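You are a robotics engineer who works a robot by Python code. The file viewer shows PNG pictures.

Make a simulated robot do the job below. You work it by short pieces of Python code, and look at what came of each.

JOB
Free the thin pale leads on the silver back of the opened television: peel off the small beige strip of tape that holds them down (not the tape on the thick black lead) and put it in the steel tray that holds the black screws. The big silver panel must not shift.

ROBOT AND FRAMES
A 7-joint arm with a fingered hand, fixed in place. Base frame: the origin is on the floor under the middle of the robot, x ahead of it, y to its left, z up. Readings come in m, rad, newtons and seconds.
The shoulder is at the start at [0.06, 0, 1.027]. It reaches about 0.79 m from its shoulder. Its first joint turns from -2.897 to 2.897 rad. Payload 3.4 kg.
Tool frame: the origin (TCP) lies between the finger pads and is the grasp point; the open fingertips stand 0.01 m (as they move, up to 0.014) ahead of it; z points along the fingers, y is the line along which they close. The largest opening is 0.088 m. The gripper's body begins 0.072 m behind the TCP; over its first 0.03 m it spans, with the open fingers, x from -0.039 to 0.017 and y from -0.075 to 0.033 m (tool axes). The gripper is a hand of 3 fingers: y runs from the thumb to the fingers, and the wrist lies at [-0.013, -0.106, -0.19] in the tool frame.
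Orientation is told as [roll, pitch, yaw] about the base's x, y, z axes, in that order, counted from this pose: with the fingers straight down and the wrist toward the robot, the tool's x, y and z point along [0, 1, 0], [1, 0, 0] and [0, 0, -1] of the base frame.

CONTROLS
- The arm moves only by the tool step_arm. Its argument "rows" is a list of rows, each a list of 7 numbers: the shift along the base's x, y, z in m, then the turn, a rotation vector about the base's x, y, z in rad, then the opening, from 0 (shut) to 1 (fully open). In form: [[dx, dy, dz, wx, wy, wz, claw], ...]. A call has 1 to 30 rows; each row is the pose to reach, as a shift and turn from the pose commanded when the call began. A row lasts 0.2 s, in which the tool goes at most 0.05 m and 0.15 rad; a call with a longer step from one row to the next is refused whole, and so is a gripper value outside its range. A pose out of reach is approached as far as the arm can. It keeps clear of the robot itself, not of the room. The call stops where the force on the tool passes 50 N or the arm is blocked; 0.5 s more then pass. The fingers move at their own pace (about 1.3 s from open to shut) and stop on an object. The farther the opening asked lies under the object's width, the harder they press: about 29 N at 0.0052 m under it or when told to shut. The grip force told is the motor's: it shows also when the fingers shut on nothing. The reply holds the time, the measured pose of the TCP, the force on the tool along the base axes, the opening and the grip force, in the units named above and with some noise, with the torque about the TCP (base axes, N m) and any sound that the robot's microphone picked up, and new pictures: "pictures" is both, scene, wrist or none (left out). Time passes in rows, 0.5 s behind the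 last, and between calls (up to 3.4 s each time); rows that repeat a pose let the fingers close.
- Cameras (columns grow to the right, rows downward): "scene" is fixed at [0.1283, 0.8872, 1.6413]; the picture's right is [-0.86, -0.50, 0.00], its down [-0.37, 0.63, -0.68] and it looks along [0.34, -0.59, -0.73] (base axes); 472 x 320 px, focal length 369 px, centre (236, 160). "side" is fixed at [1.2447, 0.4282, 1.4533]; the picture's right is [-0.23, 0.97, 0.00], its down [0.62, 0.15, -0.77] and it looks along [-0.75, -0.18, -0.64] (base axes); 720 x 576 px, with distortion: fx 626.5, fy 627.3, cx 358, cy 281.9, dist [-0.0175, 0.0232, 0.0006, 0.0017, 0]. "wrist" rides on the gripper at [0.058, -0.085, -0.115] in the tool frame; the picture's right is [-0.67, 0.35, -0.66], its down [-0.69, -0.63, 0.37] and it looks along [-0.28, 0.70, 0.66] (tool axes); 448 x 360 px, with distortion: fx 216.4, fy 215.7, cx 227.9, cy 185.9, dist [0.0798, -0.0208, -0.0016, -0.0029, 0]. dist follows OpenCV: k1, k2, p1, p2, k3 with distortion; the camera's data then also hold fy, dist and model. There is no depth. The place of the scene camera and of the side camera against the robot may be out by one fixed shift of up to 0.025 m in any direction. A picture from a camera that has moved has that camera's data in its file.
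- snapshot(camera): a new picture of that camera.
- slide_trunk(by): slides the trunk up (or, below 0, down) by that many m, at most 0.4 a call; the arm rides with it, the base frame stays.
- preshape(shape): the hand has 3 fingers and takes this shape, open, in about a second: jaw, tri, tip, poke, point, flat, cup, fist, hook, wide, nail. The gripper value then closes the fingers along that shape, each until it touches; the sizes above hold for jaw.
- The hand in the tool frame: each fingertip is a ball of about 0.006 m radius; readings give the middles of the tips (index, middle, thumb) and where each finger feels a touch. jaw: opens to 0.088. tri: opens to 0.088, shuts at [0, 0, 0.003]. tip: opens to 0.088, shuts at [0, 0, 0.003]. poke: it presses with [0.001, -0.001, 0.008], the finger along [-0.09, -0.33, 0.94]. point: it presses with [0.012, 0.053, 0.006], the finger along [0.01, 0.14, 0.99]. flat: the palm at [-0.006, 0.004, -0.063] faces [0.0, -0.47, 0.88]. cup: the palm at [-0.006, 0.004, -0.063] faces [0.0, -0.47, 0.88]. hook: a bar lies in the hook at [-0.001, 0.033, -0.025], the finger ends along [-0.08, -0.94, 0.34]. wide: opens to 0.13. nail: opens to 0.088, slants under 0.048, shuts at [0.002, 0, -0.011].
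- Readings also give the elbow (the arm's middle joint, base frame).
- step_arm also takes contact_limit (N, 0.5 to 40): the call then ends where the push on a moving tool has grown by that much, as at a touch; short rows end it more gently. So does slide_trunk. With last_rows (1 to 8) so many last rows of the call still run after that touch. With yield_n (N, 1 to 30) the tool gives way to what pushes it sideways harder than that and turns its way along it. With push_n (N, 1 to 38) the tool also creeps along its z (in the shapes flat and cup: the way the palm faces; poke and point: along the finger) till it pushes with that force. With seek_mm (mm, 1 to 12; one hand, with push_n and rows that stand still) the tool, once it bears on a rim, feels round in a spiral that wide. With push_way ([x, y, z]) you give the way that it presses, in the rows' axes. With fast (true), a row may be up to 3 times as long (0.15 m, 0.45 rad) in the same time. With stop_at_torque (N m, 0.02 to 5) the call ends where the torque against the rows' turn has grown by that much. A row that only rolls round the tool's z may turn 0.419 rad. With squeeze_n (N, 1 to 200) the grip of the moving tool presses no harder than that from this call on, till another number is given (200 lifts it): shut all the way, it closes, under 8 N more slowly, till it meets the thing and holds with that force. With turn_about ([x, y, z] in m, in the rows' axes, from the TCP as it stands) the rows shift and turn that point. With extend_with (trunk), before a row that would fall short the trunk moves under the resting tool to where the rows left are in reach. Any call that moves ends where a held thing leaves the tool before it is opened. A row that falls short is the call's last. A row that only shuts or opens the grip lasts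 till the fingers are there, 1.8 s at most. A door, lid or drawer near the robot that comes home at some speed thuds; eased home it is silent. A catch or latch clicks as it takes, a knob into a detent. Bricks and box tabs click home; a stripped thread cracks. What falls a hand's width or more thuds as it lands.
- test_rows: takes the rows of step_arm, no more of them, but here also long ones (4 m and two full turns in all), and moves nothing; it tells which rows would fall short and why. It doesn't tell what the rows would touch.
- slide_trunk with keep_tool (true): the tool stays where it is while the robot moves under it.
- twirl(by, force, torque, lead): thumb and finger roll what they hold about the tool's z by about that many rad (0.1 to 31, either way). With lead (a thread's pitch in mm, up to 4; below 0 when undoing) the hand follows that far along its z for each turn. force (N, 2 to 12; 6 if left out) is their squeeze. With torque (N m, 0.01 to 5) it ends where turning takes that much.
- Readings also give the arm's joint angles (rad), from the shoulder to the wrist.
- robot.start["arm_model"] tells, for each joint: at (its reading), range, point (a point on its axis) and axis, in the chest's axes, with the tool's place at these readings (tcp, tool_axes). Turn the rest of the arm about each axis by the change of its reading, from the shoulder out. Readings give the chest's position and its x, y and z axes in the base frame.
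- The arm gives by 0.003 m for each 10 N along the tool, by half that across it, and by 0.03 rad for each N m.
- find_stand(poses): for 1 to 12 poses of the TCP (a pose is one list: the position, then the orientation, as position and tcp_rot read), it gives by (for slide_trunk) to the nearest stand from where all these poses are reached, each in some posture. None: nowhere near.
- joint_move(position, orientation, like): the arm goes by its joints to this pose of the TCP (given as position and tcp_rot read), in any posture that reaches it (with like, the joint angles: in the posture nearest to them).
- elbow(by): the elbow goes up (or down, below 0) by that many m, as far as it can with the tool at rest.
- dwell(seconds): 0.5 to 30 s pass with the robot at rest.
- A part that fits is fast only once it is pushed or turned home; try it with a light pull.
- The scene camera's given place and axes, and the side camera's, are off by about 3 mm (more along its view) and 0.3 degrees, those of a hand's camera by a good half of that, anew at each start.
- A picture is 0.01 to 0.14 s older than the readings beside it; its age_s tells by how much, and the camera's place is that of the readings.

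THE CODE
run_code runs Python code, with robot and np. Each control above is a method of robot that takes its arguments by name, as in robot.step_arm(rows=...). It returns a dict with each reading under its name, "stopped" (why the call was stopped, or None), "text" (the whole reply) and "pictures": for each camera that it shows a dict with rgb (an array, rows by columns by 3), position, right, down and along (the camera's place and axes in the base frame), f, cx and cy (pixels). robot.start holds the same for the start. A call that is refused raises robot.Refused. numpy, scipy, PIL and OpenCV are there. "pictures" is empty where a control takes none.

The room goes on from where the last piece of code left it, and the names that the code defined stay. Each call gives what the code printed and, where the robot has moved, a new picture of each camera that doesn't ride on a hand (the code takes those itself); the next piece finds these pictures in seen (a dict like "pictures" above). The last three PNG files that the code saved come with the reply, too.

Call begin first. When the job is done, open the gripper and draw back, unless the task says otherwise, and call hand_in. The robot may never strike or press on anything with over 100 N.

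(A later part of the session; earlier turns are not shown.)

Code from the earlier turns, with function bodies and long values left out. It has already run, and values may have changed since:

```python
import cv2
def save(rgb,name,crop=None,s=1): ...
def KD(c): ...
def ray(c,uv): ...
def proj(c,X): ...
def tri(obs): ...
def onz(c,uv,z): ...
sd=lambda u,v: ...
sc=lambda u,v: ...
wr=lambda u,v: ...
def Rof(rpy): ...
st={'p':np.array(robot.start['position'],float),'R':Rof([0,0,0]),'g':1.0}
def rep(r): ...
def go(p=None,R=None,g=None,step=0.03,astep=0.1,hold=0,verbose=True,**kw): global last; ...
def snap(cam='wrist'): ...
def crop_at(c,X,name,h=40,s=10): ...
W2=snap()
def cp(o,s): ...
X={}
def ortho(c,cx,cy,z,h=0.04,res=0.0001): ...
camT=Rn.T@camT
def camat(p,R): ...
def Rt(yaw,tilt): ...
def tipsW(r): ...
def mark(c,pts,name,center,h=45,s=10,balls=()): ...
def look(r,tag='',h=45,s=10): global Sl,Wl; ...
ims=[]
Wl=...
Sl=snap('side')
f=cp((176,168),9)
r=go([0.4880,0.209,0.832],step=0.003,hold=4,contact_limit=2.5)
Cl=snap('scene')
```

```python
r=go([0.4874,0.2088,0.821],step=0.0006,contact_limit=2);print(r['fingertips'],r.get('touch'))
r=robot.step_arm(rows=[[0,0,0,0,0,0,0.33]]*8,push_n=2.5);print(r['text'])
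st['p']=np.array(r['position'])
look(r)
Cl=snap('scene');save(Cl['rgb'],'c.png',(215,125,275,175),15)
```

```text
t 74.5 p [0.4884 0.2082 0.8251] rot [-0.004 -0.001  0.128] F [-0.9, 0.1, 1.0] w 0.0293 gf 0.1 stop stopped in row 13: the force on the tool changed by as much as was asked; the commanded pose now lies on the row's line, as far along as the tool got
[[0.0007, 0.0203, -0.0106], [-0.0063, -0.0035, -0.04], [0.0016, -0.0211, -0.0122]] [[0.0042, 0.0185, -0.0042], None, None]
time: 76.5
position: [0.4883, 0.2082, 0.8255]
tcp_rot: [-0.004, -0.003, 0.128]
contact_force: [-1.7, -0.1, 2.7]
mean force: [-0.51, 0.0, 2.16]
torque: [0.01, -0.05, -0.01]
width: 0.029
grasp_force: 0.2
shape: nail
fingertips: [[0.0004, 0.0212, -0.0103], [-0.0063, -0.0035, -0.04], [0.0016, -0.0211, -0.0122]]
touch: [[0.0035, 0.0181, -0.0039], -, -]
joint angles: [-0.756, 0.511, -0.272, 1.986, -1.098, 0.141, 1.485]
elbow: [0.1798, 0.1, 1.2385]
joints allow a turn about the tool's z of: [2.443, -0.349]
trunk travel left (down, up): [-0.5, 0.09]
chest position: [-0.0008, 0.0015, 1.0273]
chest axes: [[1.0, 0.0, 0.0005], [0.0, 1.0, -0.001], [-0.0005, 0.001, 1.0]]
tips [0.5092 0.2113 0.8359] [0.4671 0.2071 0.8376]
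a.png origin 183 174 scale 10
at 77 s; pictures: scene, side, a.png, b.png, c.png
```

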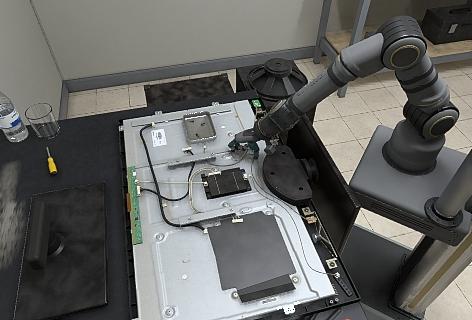

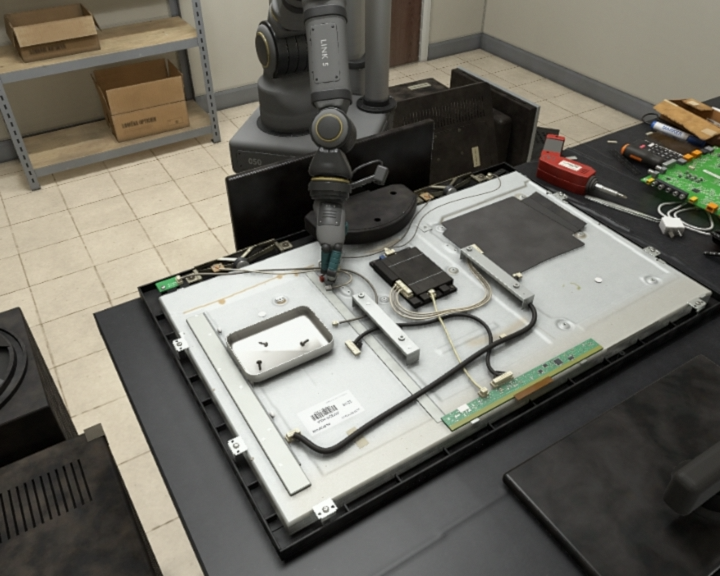

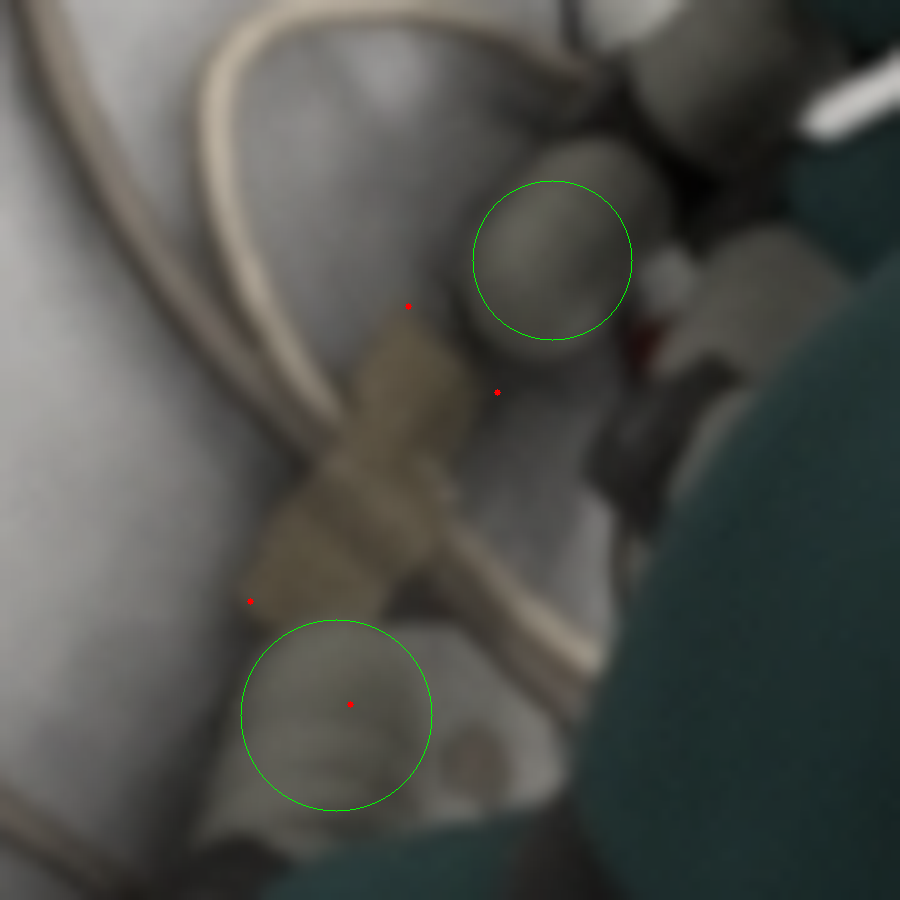

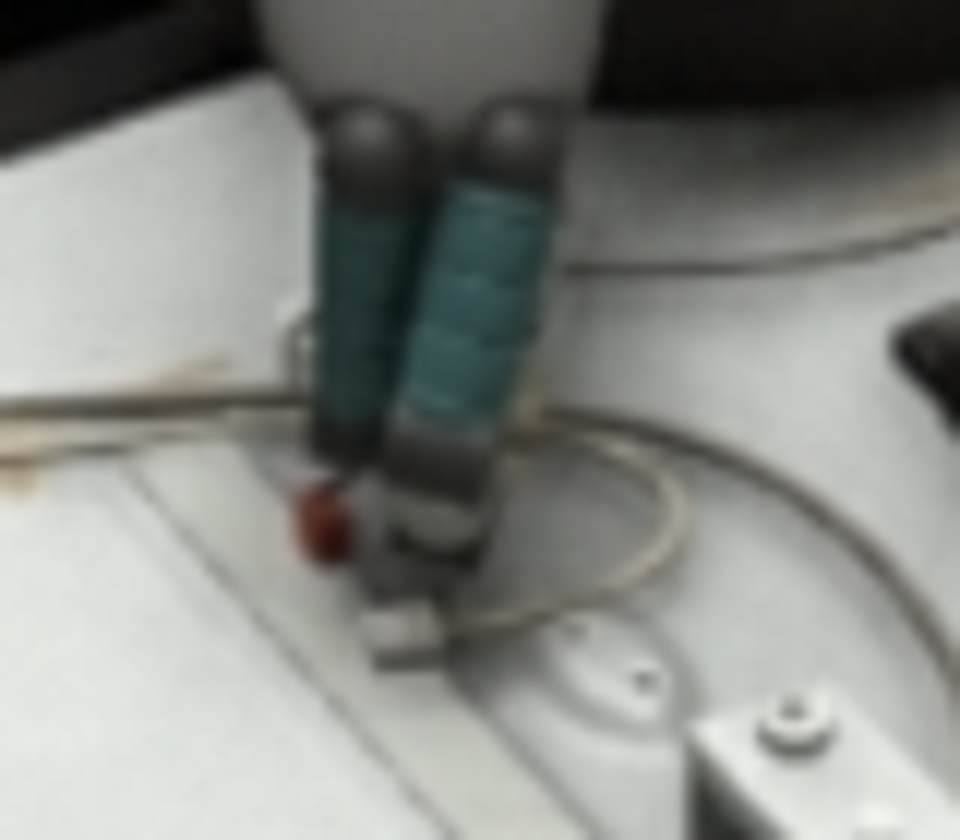

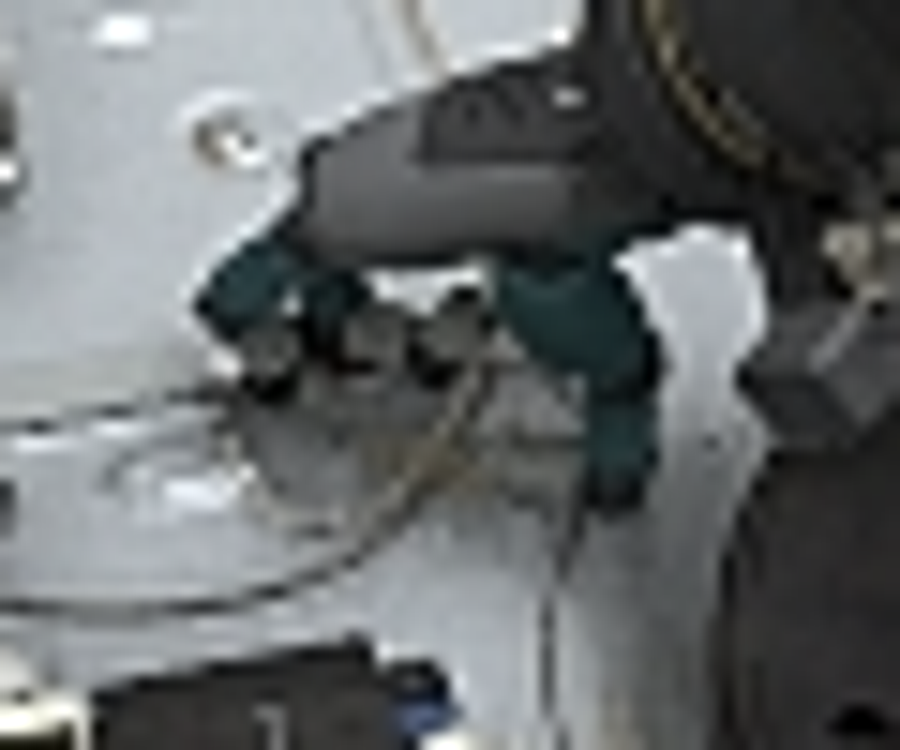

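```python
def wcrop(c,gam=0.7,s=7,box=(190,180,270,270)):
    im=c['rgb'][box[1]:box[3],box[0]:box[2]].astype(np.float32)/255
    im=(np.clip(im*1.2,0,1)**gam*255).astype(np.uint8)
    return cv2.resize(im,None,fx=s,fy=s,interpolation=cv2.INTER_CUBIC)
def info(r): print(r['position'],'w',r['width'],'gf',r['grasp_force'],r['fingertips'][0],r['fingertips'][2],'touch',r.get('touch'),'F',r.get('mean force'),r['stopped'])
ims=[wcrop(Wl)]
for g in (0.26,0.20):
    r=robot.step_arm(rows=[[0,0,0,0,0,0,g]]*7,push_n=3,squeeze_n=5);info(r)
    ims.append(wcrop(snap()))
save(np.hstack(ims),'a.png')
st['p']=np.array(r['position']);st['g']=g
```

```text
[0.4887, 0.2087, 0.8253] w 0.0225 gf 0.1 [0.0005, 0.0172, -0.0107] [0.0013, -0.019, -0.011] touch [[0.0041, 0.0135, -0.0043], None, None] F [1.11, 0.09, 3.5] None
[0.4853, 0.2086, 0.8258] w 0.0184 gf 0.1 [0.0012, 0.0144, -0.0106] [0.0019, -0.0162, -0.0123] touch [[0.0049, 0.0108, -0.0051], None, [-0.0009, -0.0121, -0.0048]] F [-3.78, -0.76, 1.88] stopped in row 5: the held thing left the tool; the commanded pose is now the measured one
at 80 s; pictures: scene, side, a.png
```

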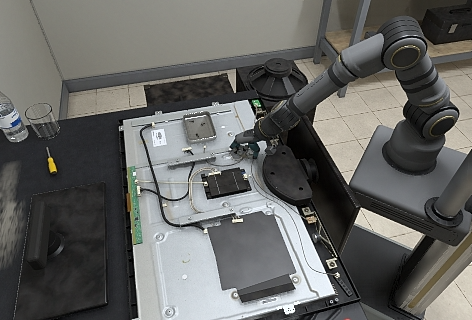

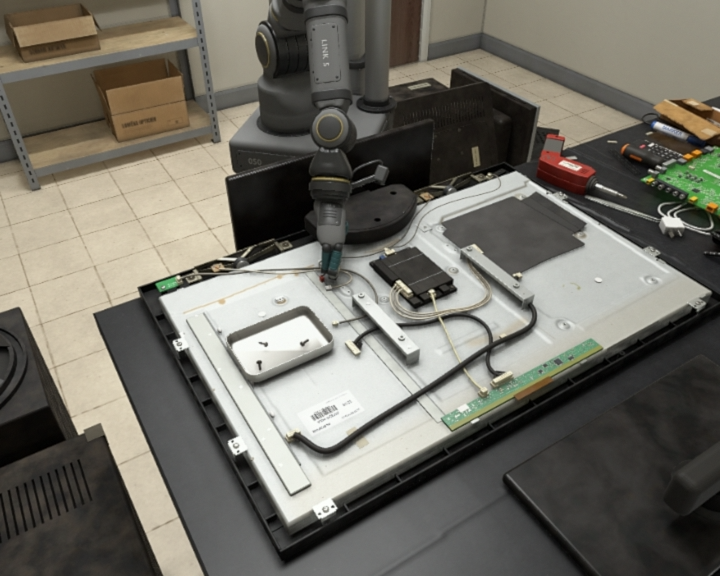

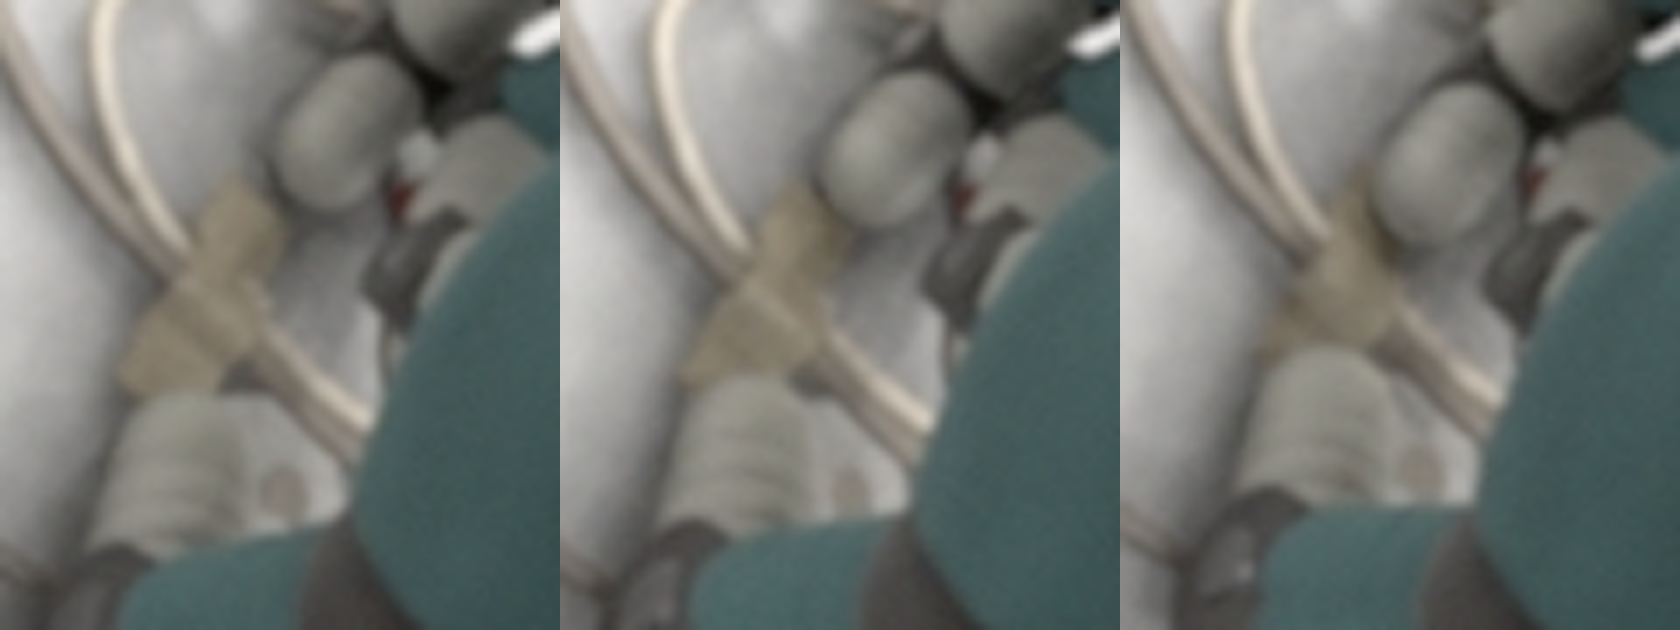

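```python
r=robot.dwell(seconds=0.6);print(r['text'])
Wl=snap();tp=tipsW(r);print(tp)
W2g=dict(Wl);W2g['rgb']=(np.clip(Wl['rgb']/255*1.3,0,1)**0.7*255).astype(np.uint8)
mark(W2g,[X[k] for k in ('A','B','C','D','foldA','foldB','foldC','topC','topD')],'a.png',(tp[0]+tp[2])/2,35,13,balls=tp[[0,2]])
```

```text
time: 81.0
position: [0.4854, 0.2087, 0.8262]
tcp_rot: [-0.004, -0.001, 0.128]
contact_force: [-1.1, -0.3, 3.5]
mean force: [-1.38, -0.33, 2.79]
torque: [0.04, -0.03, -0.02]
width: 0.0178
grasp_force: 0.0
shape: nail
fingertips: [[0.0021, 0.0152, -0.0117], [-0.0063, -0.0035, -0.04], [0.0027, -0.0166, -0.011]]
touch: [[0.0057, 0.011, -0.0051], -, [-0.0024, -0.0109, -0.0049]]
joint angles: [-0.768, 0.511, -0.283, 1.991, -1.103, 0.138, 1.494]
elbow: [0.178, 0.1027, 1.2376]
trunk travel left (down, up): [-0.5, 0.09]
chest position: [-0.0009, 0.0013, 1.0273]
chest axes: [[1.0, 0.0, 0.0007], [0.0, 1.0, -0.0008], [-0.0007, 0.0008, 1.0]]
[[0.5002 0.2128 0.8379]
 [0.4827 0.2022 0.8662]
 [0.4686 0.2093 0.8372]]
a.png origin 191 184 scale 13
at 81 s; pictures: scene, side, a.png
```

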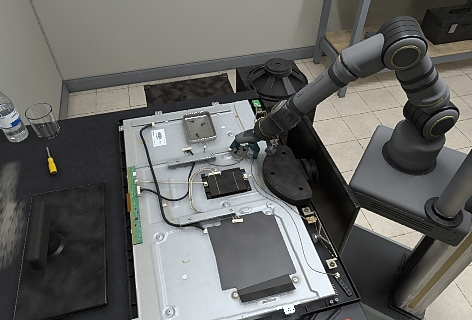

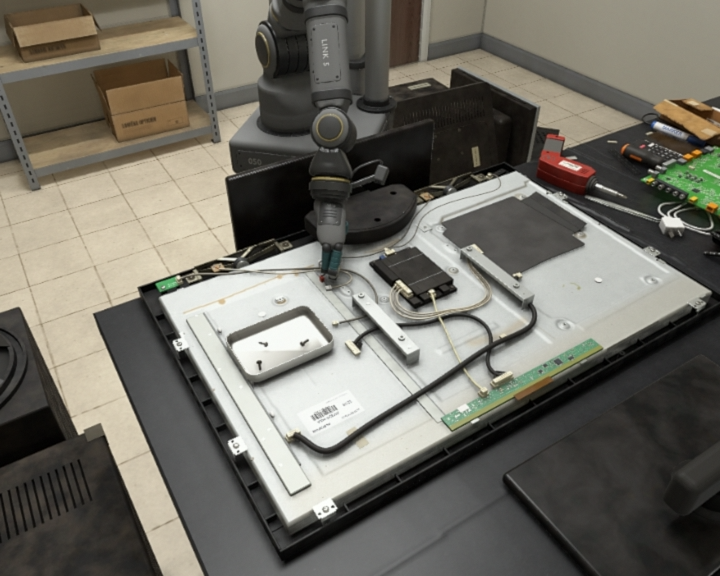

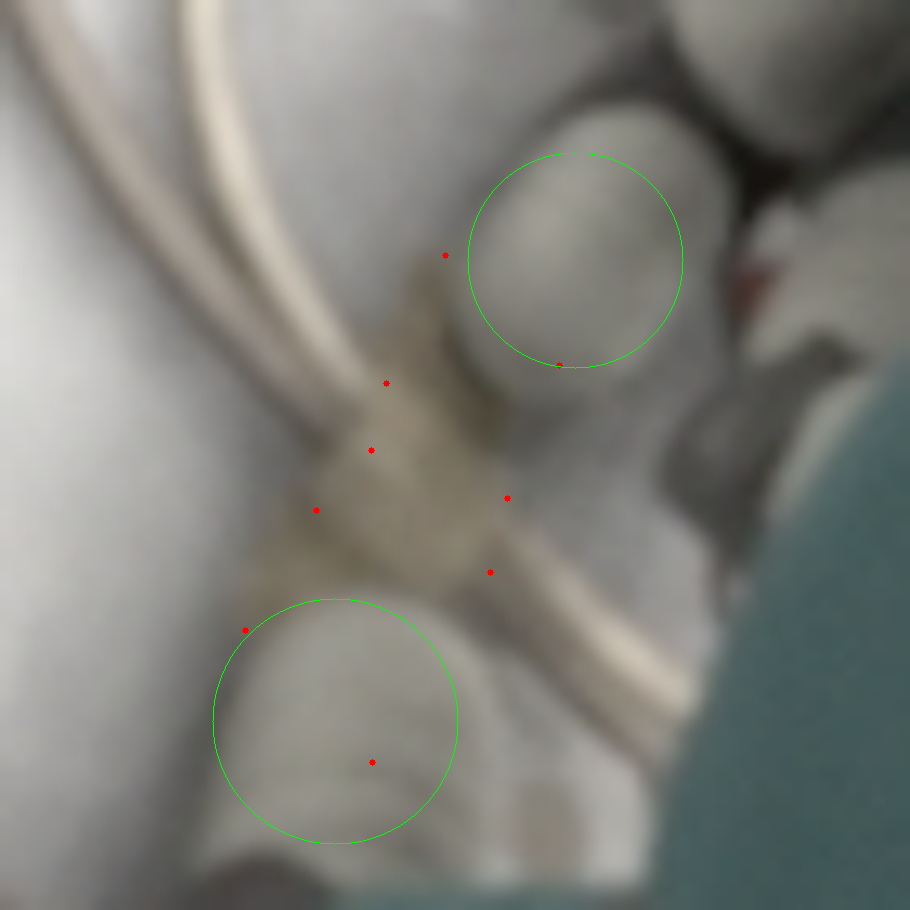

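```python
ims=[]
for g in (0.13,0.07,0.0):
    r=robot.step_arm(rows=[[0,0,0,0,0,0,g]]*7,push_n=3,squeeze_n=5);info(r)
    ims.append(wcrop(snap()))
save(np.hstack(ims),'a.png')
st['p']=np.array(r['position']);st['g']=g
```

```text
[0.4848, 0.2085, 0.8259] w 0.0148 gf 4.3 [0.0017, 0.0105, -0.0112] [0.0025, -0.0149, -0.0117] touch [[-0.0006, 0.007, -0.0066], None, [-0.0007, -0.0112, -0.0045]] F [-2.53, -0.68, 3.03] None
[0.4848, 0.2085, 0.8259] w 0.0148 gf 5.0 [0.0017, 0.0105, -0.0112] [0.0025, -0.0149, -0.0117] touch [[-0.0001, 0.007, -0.0059], None, [-0.0007, -0.0116, -0.0049]] F [-2.87, -0.76, 3.3] None
[0.4844, 0.2086, 0.8234] w 0.0149 gf 4.5 [0.0017, 0.0105, -0.0112] [0.0014, -0.0154, -0.0125] touch [[0.0001, 0.0066, -0.0072], None, [-0.0022, -0.0104, -0.0047]] F [-3.13, -0.7, 2.78] None
at 86 s; pictures: scene, side, a.png
```

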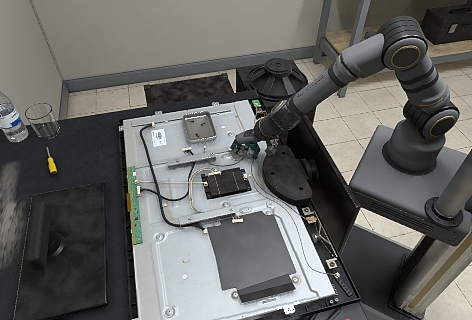

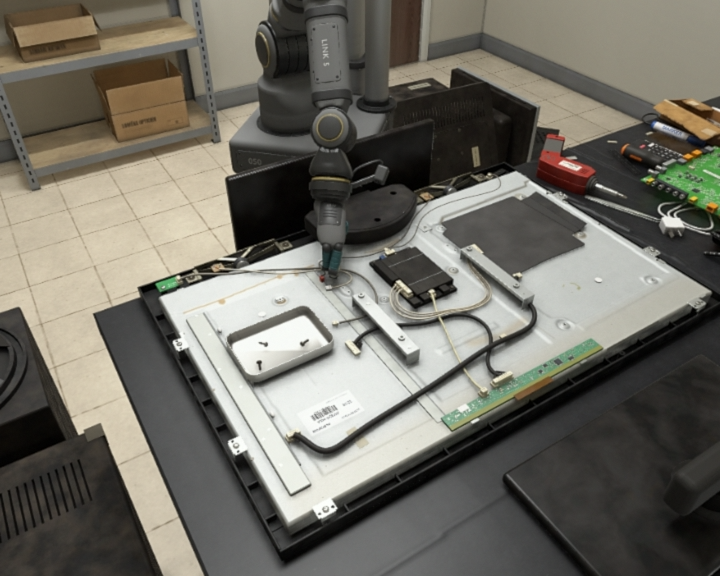

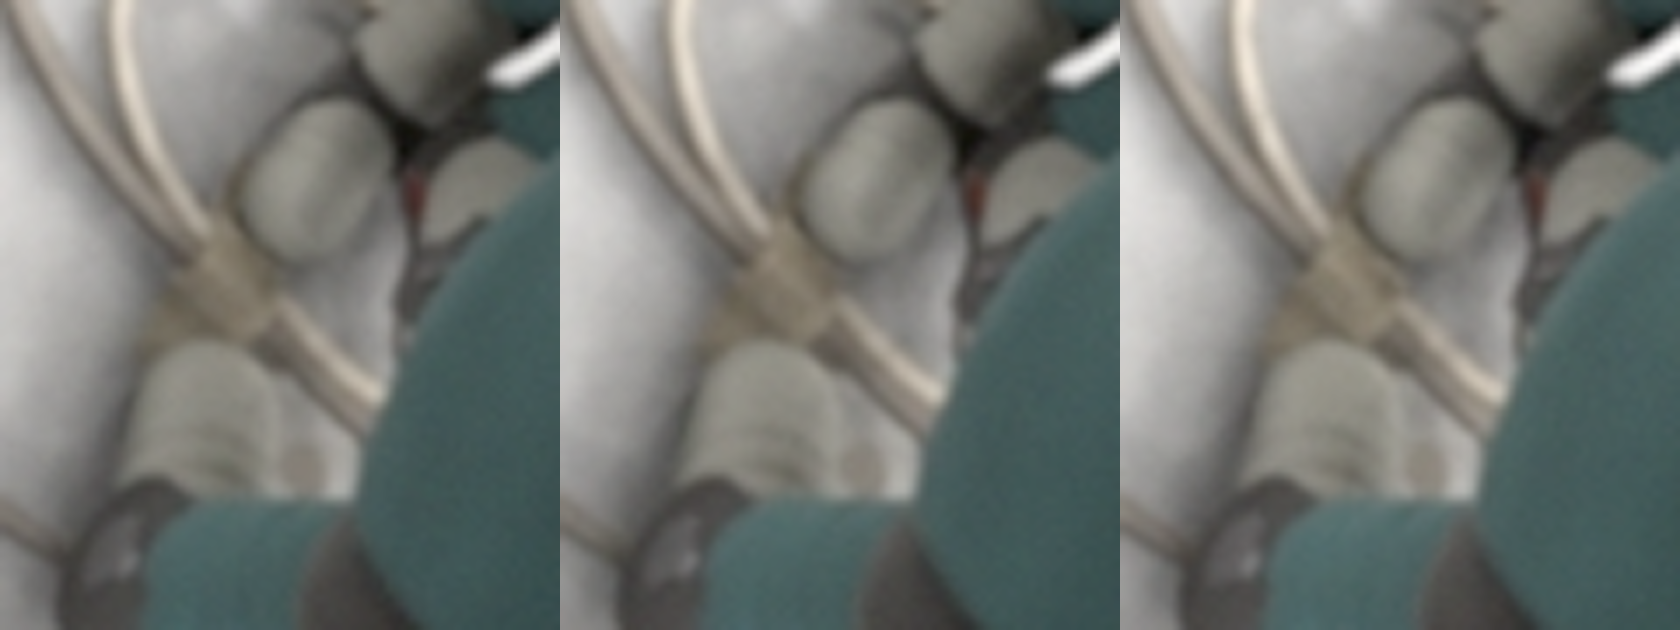

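```python
ims=[]
for i in range(4):
    r=robot.step_arm(rows=[[-0.0001,0,0.0006,0,0,0,0],[-0.0002,0,0.0012,0,0,0,0]]+[[-0.0002,0,0.0012,0,0,0,0]]*3);info(r)
    ims.append(wcrop(snap(),s=5))
    if r['stopped']:break
save(np.hstack(ims),'a.png')
st['p']=np.array(r['position'])
```

```text
[0.4846, 0.209, 0.8239] w 0.0141 gf 4.9 [0.0019, 0.0109, -0.0111] [0.0017, -0.0157, -0.0113] touch [[-0.0005, 0.0069, -0.0075], None, [-0.0017, -0.0114, -0.0041]] F [-4.75, -1.68, 0.88] None
[0.4863, 0.2089, 0.8268] w 0.0046 gf 2.3 [0.0035, 0.0085, -0.0098] [0.0023, -0.0097, -0.0123] touch [[0.0007, 0.0037, -0.0042], None, [-0.001, -0.0048, -0.0052]] F [-0.36, 0.3, 0.24] stopped in row 4: the held thing left the tool; the commanded pose is now the measured one
at 88 s; pictures: scene, side, a.png
```

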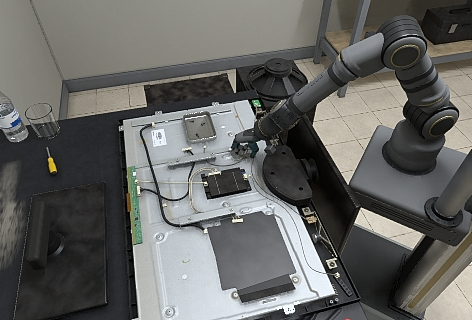

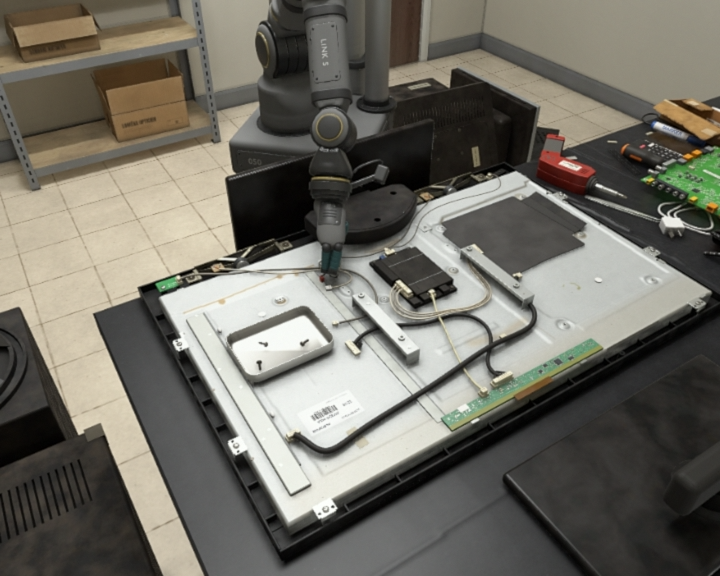

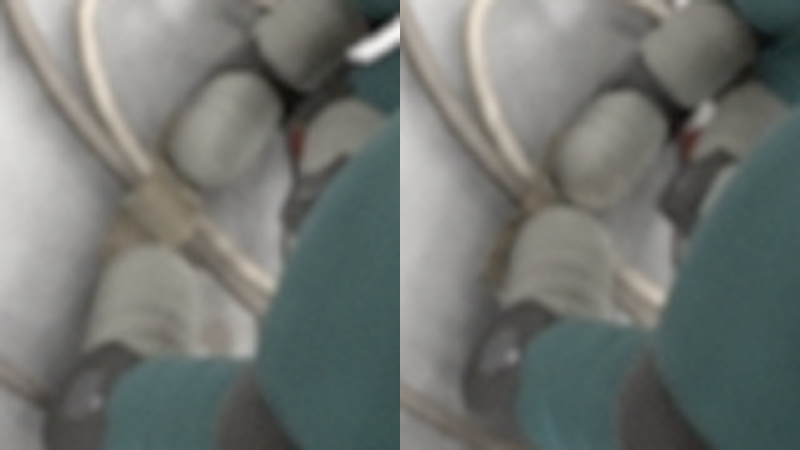

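```python
r=robot.step_arm(rows=[[0,0,0,0,0,0,0]]*8,push_n=2,squeeze_n=6);info(r)
save(wcrop(snap(),s=10),'a.png')
st['p']=np.array(r['position'])
```

```text
[0.4865, 0.2087, 0.8267] w 0.0049 gf 4.9 [0.0036, 0.0068, -0.0111] [0.0023, -0.0097, -0.0123] touch [[0.0017, 0.0028, -0.0054], None, [-0.0009, -0.005, -0.0055]] F [0.47, 0.23, 2.53] None
at 90 s; pictures: scene, side, a.png
```

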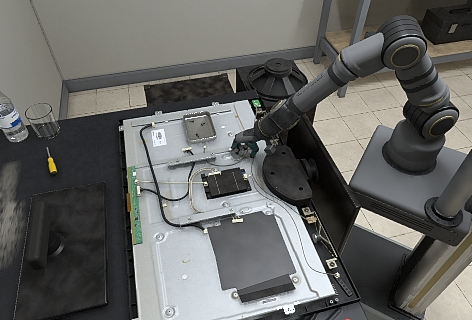

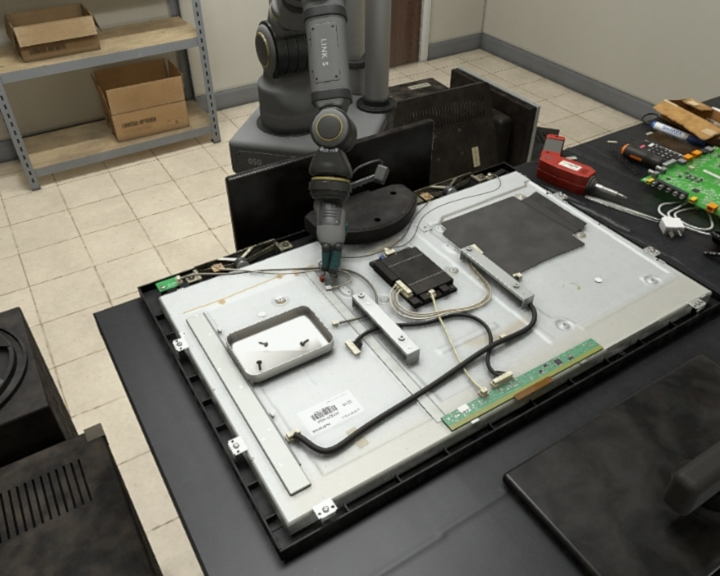

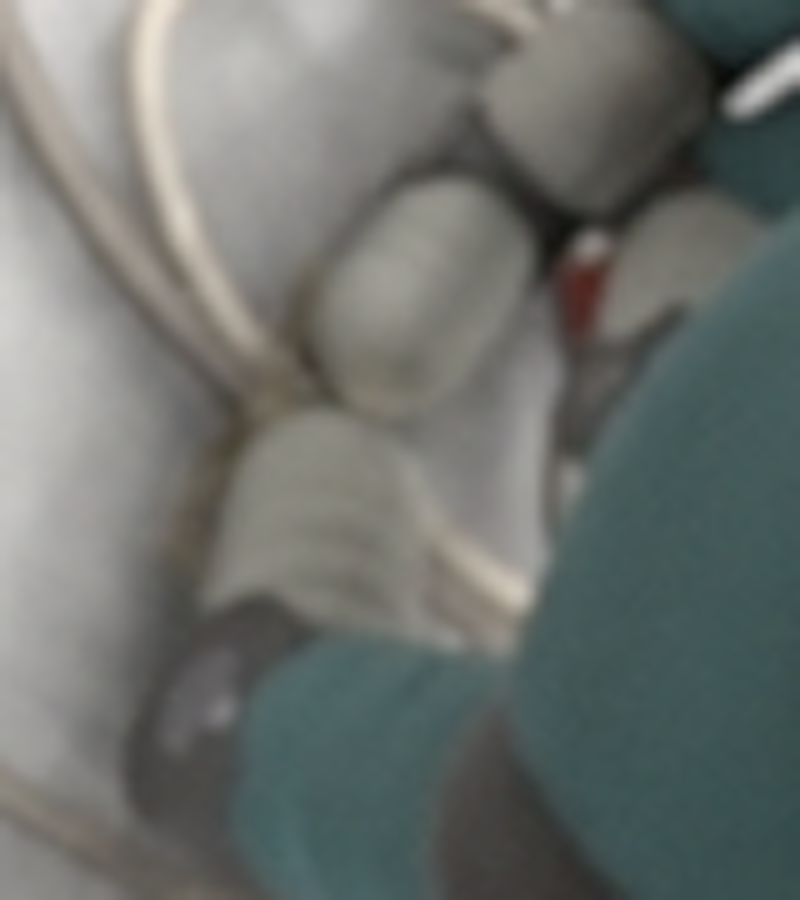

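```python
ims=[]
for i in range(6):
    r=robot.step_arm(rows=[[0,0,0.0005,0,0,0,0]]+[[0,0,0.001,0,0,0,0]]*4);info(r)
    ims.append(wcrop(snap(),s=5))
    if r['stopped']:break
while len(ims)%3: ims.append(ims[0]*0)
save(np.vstack([np.hstack(ims[i:i+3]) for i in range(0,len(ims),3)]),'a.png')
st['p']=np.array(r['position'])
```

```text
[0.486, 0.2088, 0.8267] w 0.0006 gf 5.9 [0.0024, 0.0027, -0.0123] [0.0027, -0.0064, -0.0127] touch None F [-0.71, -0.24, 0.76] stopped in row 4: the held thing left the tool; the commanded pose is now the measured one
at 91 s; pictures: scene, side, a.png
```

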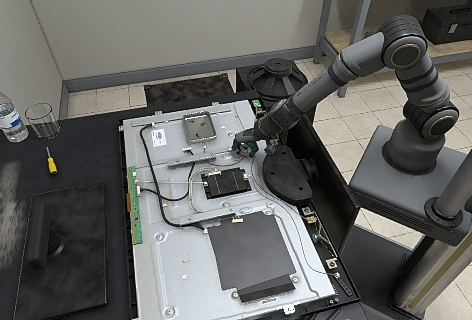

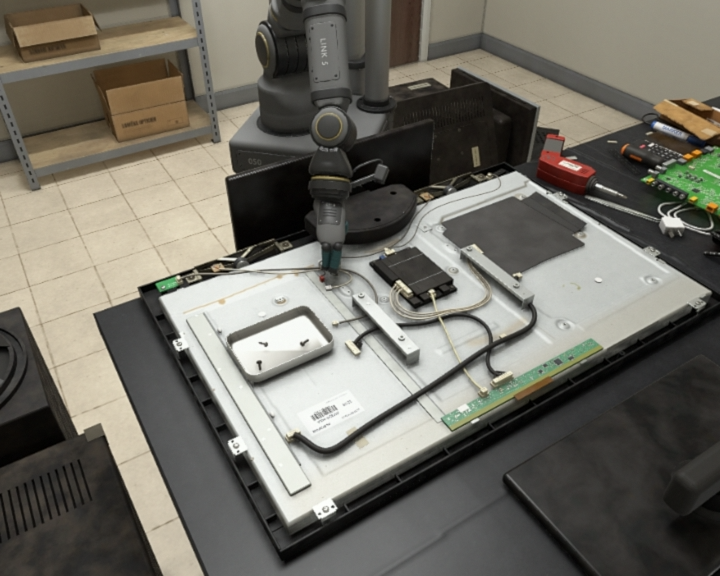

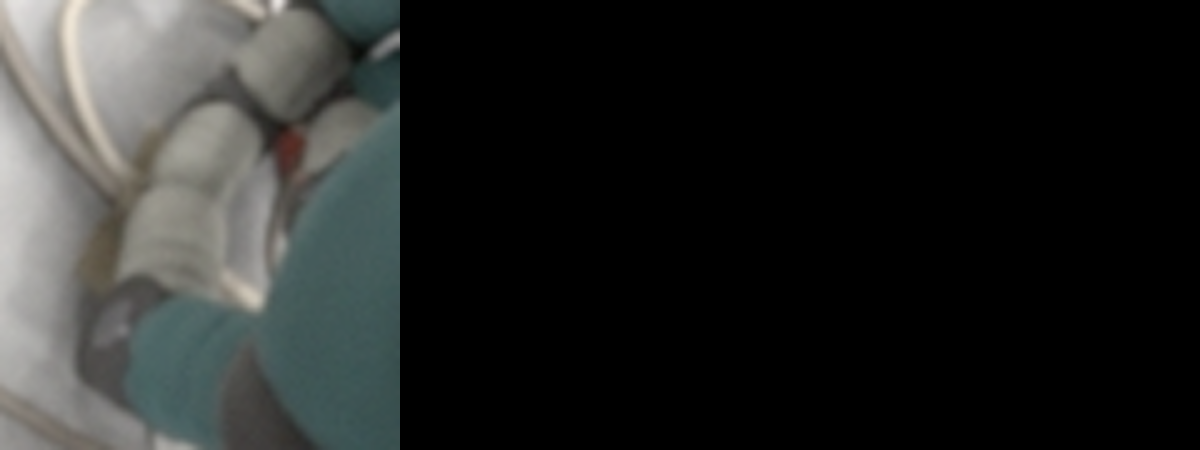

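```python
r=robot.step_arm(rows=[[0,0,0.001*(i+1),0,0,0,0] for i in range(8)]+[[0,0,0.008,0,0,0,0]]*2);info(r)
st['p']=np.array(r['position'])
a=wcrop(snap(),s=8)
r=go([0.50,0.19,0.87],hold=3,step=0.015)
Wb=snap()
save(a,'a.png')
save(np.hstack([ortho(W2,0.49,0.21,0.8303),ortho(Wb,0.49,0.21,0.8303)]),'b.png')
```

```text
[0.487, 0.208, 0.8346] w 0.0 gf 5.6 [0.0028, 0.003, -0.0107] [0.0012, -0.0059, -0.0117] touch None F [-0.19, -0.14, 0.09] None
t 94.5 p [0.4991 0.1916 0.8717] rot [-0.004 -0.001  0.128] F [-0.5, 0.4, 0.6] w 0.0 gf 6.3 stop None
at 95 s; pictures: scene, side, a.png, b.png
```

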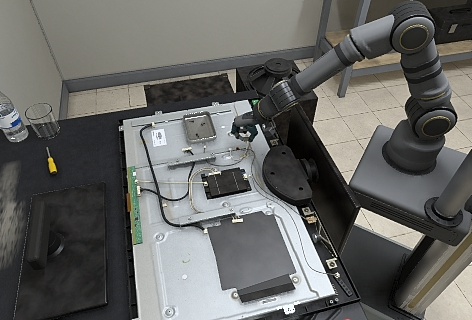

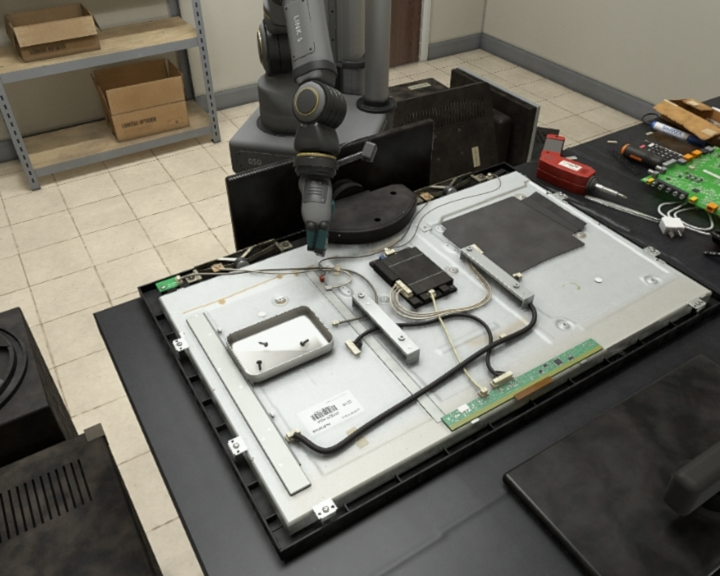

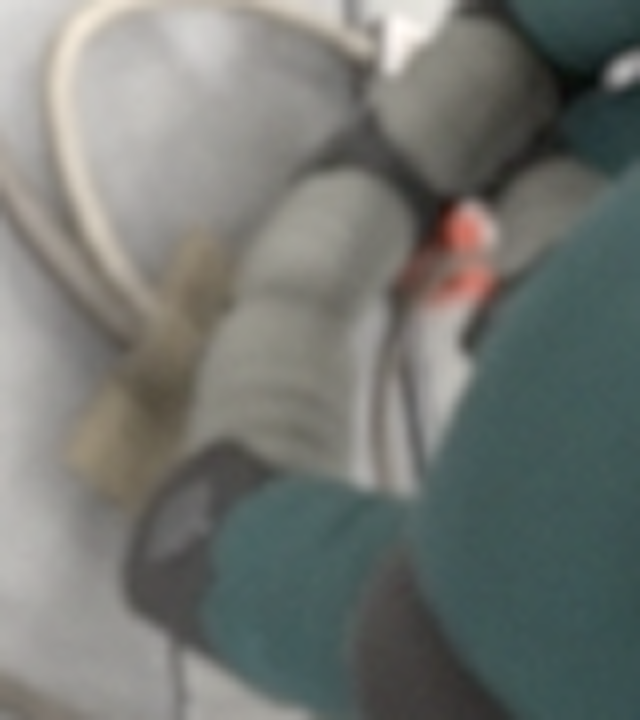

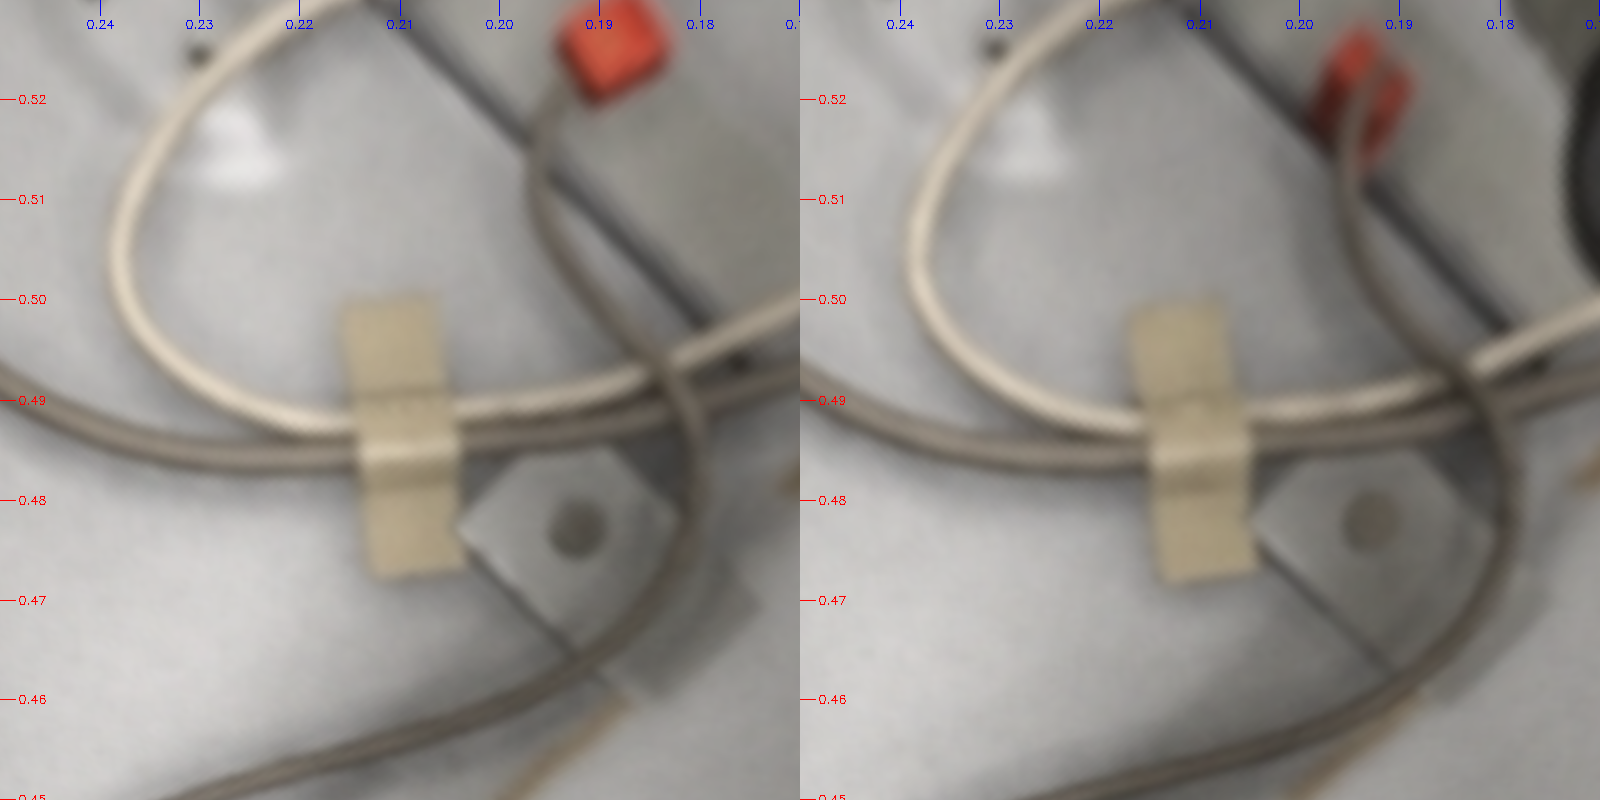

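```python
r=go([0.52,0.18,0.89],Rof([0,0,-1.35]),g=0.3,hold=2)
r=robot.preshape(shape='tip');info(r)
st['g']=1
ims=[]
for g in (0.3,0.115,0.0):
    r=go(g=g,hold=4,verbose=False);info(r);print(r['fingertips'][1])
    Sl=snap('side');Wl=snap()
    u,v=proj(Sl,np.array(r['position'])+[0.0095,0.0043,0.0032])[0].astype(int)
    ims.append(np.hstack([cv2.resize(Sl['rgb'][v-35:v+15,u-35:u+35],None,fx=9,fy=9,interpolation=cv2.INTER_CUBIC),cv2.resize(Wl['rgb'][185:275,170:280],None,fx=5,fy=5,interpolation=cv2.INTER_CUBIC)]))
save(np.vstack(ims),'a.png')
```

```text
t 98.0 p [0.5196 0.1799 0.8901] rot [-0.002  0.    -1.353] F [0.3, -0.2, -1.1] w 0.0265 gf 0.0 stop None
[0.5196, 0.1799, 0.89] w 0.0765 gf 0.0 [0.0008, 0.0482, 0.0022] [0.0012, -0.049, 0.0018] touch None F None None
[0.5196, 0.1799, 0.89] w 0.0263 gf 0.0 [0.0002, 0.0191, 0.0026] [-0.0007, -0.0211, 0.0031] touch None F [-0.1, 0.09, 0.04] None
[-0.0082, -0.0032, -0.0393]
[0.5196, 0.1799, 0.89] w 0.0095 gf 0.1 [0.0015, 0.0117, 0.0041] [-0.0002, -0.0118, 0.0025] touch None F [-0.02, -0.16, -0.01] None
[-0.007, -0.0031, -0.0407]
[0.5196, 0.1799, 0.89] w 0.0001 gf 6.5 [0.0019, 0.0039, 0.0041] [-0.0011, -0.004, 0.0026] touch None F [0.07, 0.04, 0.01] None
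[-0.0072, -0.0036, -0.0442]
at 106 s; pictures: scene, side, a.png
```

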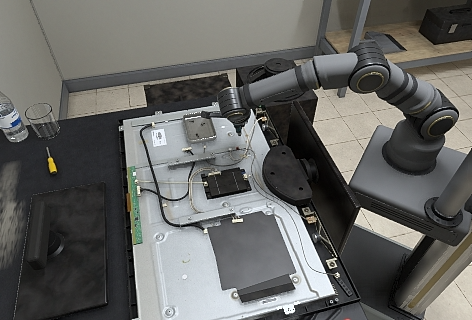

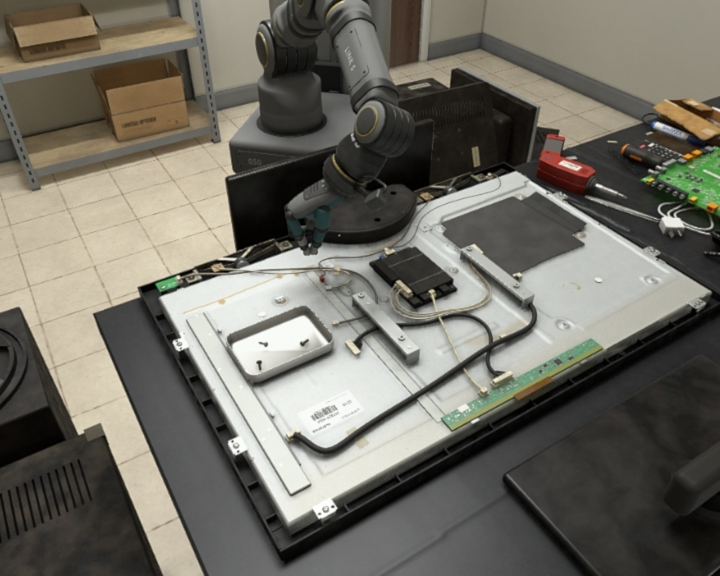

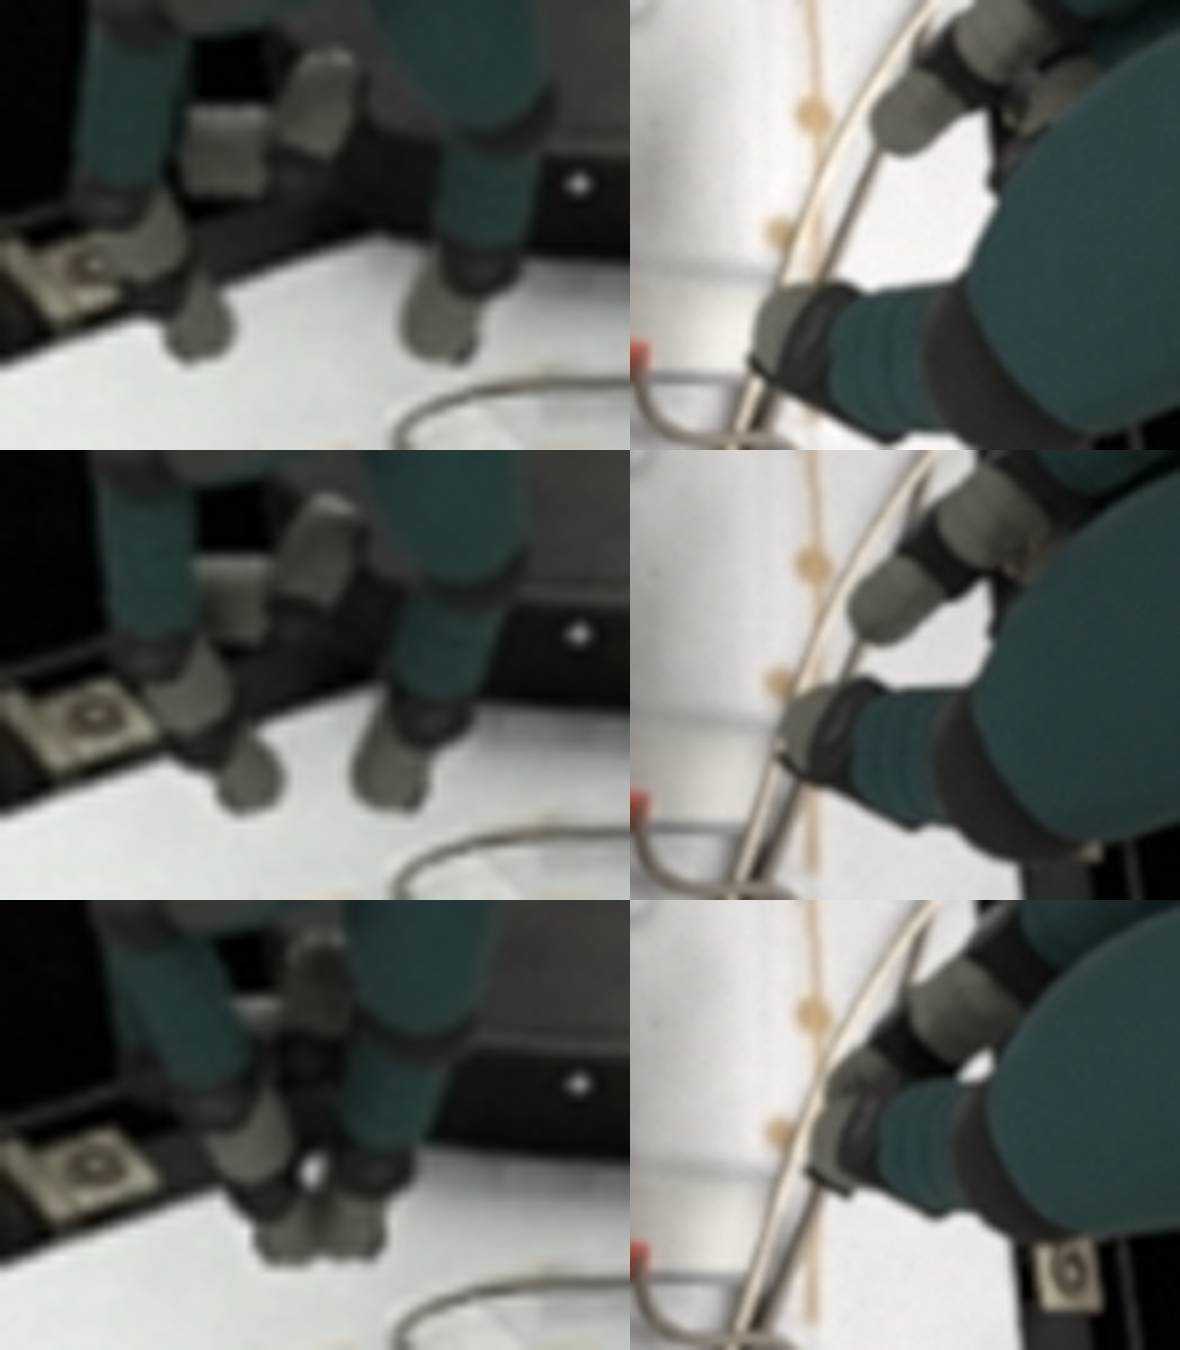

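```python
r=go([0.4862,0.2098,0.88],Rof([0,0,0.13]),g=0.11,hold=2)
r=go([0.4862,0.2098,0.848],step=0.008,hold=4,contact_limit=3);info(r)
def look2(r,name='a.png',h=35,s=13):
    global Wl
    Wl=snap();tp=tipsW(r);print('tips',tp[0],tp[2])
    c=dict(Wl);c['rgb']=(np.clip(Wl['rgb']/255*1.25,0,1)**0.75*255).astype(np.uint8)
    mark(c,[X[k] for k in ('A','B','C','D','foldA','foldB','foldC','topC','topD')],name,(tp[0]+tp[2])/2,h,s,balls=tp[[0,2]])
look2(r)
r=go([0.4862,0.2098,0.835],step=0.0007,contact_limit=2);info(r)
look2(r,'b.png')
```

```text
t 110.9 p [0.4853 0.2108 0.8808] rot [-0.007 -0.003  0.126] F [0.2, 0.0, 0.1] w 0.0089 gf 0.1 stop None
t 113.1 p [0.4858 0.2101 0.8485] rot [-0.007 -0.003  0.126] F [0.1, 0.7, -0.2] w 0.0089 gf 0.2 stop None
[0.4858, 0.2101, 0.8485] w 0.0089 gf 0.2 [-0.0003, 0.0101, 0.0032] [0.0008, -0.0114, 0.0029] touch None F [0.08, -0.17, 0.2] None
tips [0.4959 0.2111 0.8453] [0.4744 0.2094 0.8456]
a.png origin 179 193 scale 13
t 116.5 p [0.4864 0.209  0.8401] rot [-0.007 -0.003  0.126] F [0.2, -0.5, 0.5] w 0.0096 gf 0.1 stop stopped in row 14: the force on the tool changed by as much as was asked; the commanded pose now lies on the row's line, as far along as the tool got
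[0.4864, 0.209, 0.8401] w 0.0096 gf 0.1 [-0.0003, 0.0101, 0.0032] [0.0001, -0.0119, 0.0037] touch [[0.003, 0.0125, 0.0101], None, [-0.0013, -0.0145, 0.0098]] F None stopped in row 14: the force on the tool changed by as much as was asked; the commanded pose now lies on the row's line, as far along as the tool got
tips [0.4965 0.21   0.8369] [0.4746 0.2076 0.8364]
b.png origin 179 194 scale 13
at 116 s; pictures: scene, side, a.png, b.png
```

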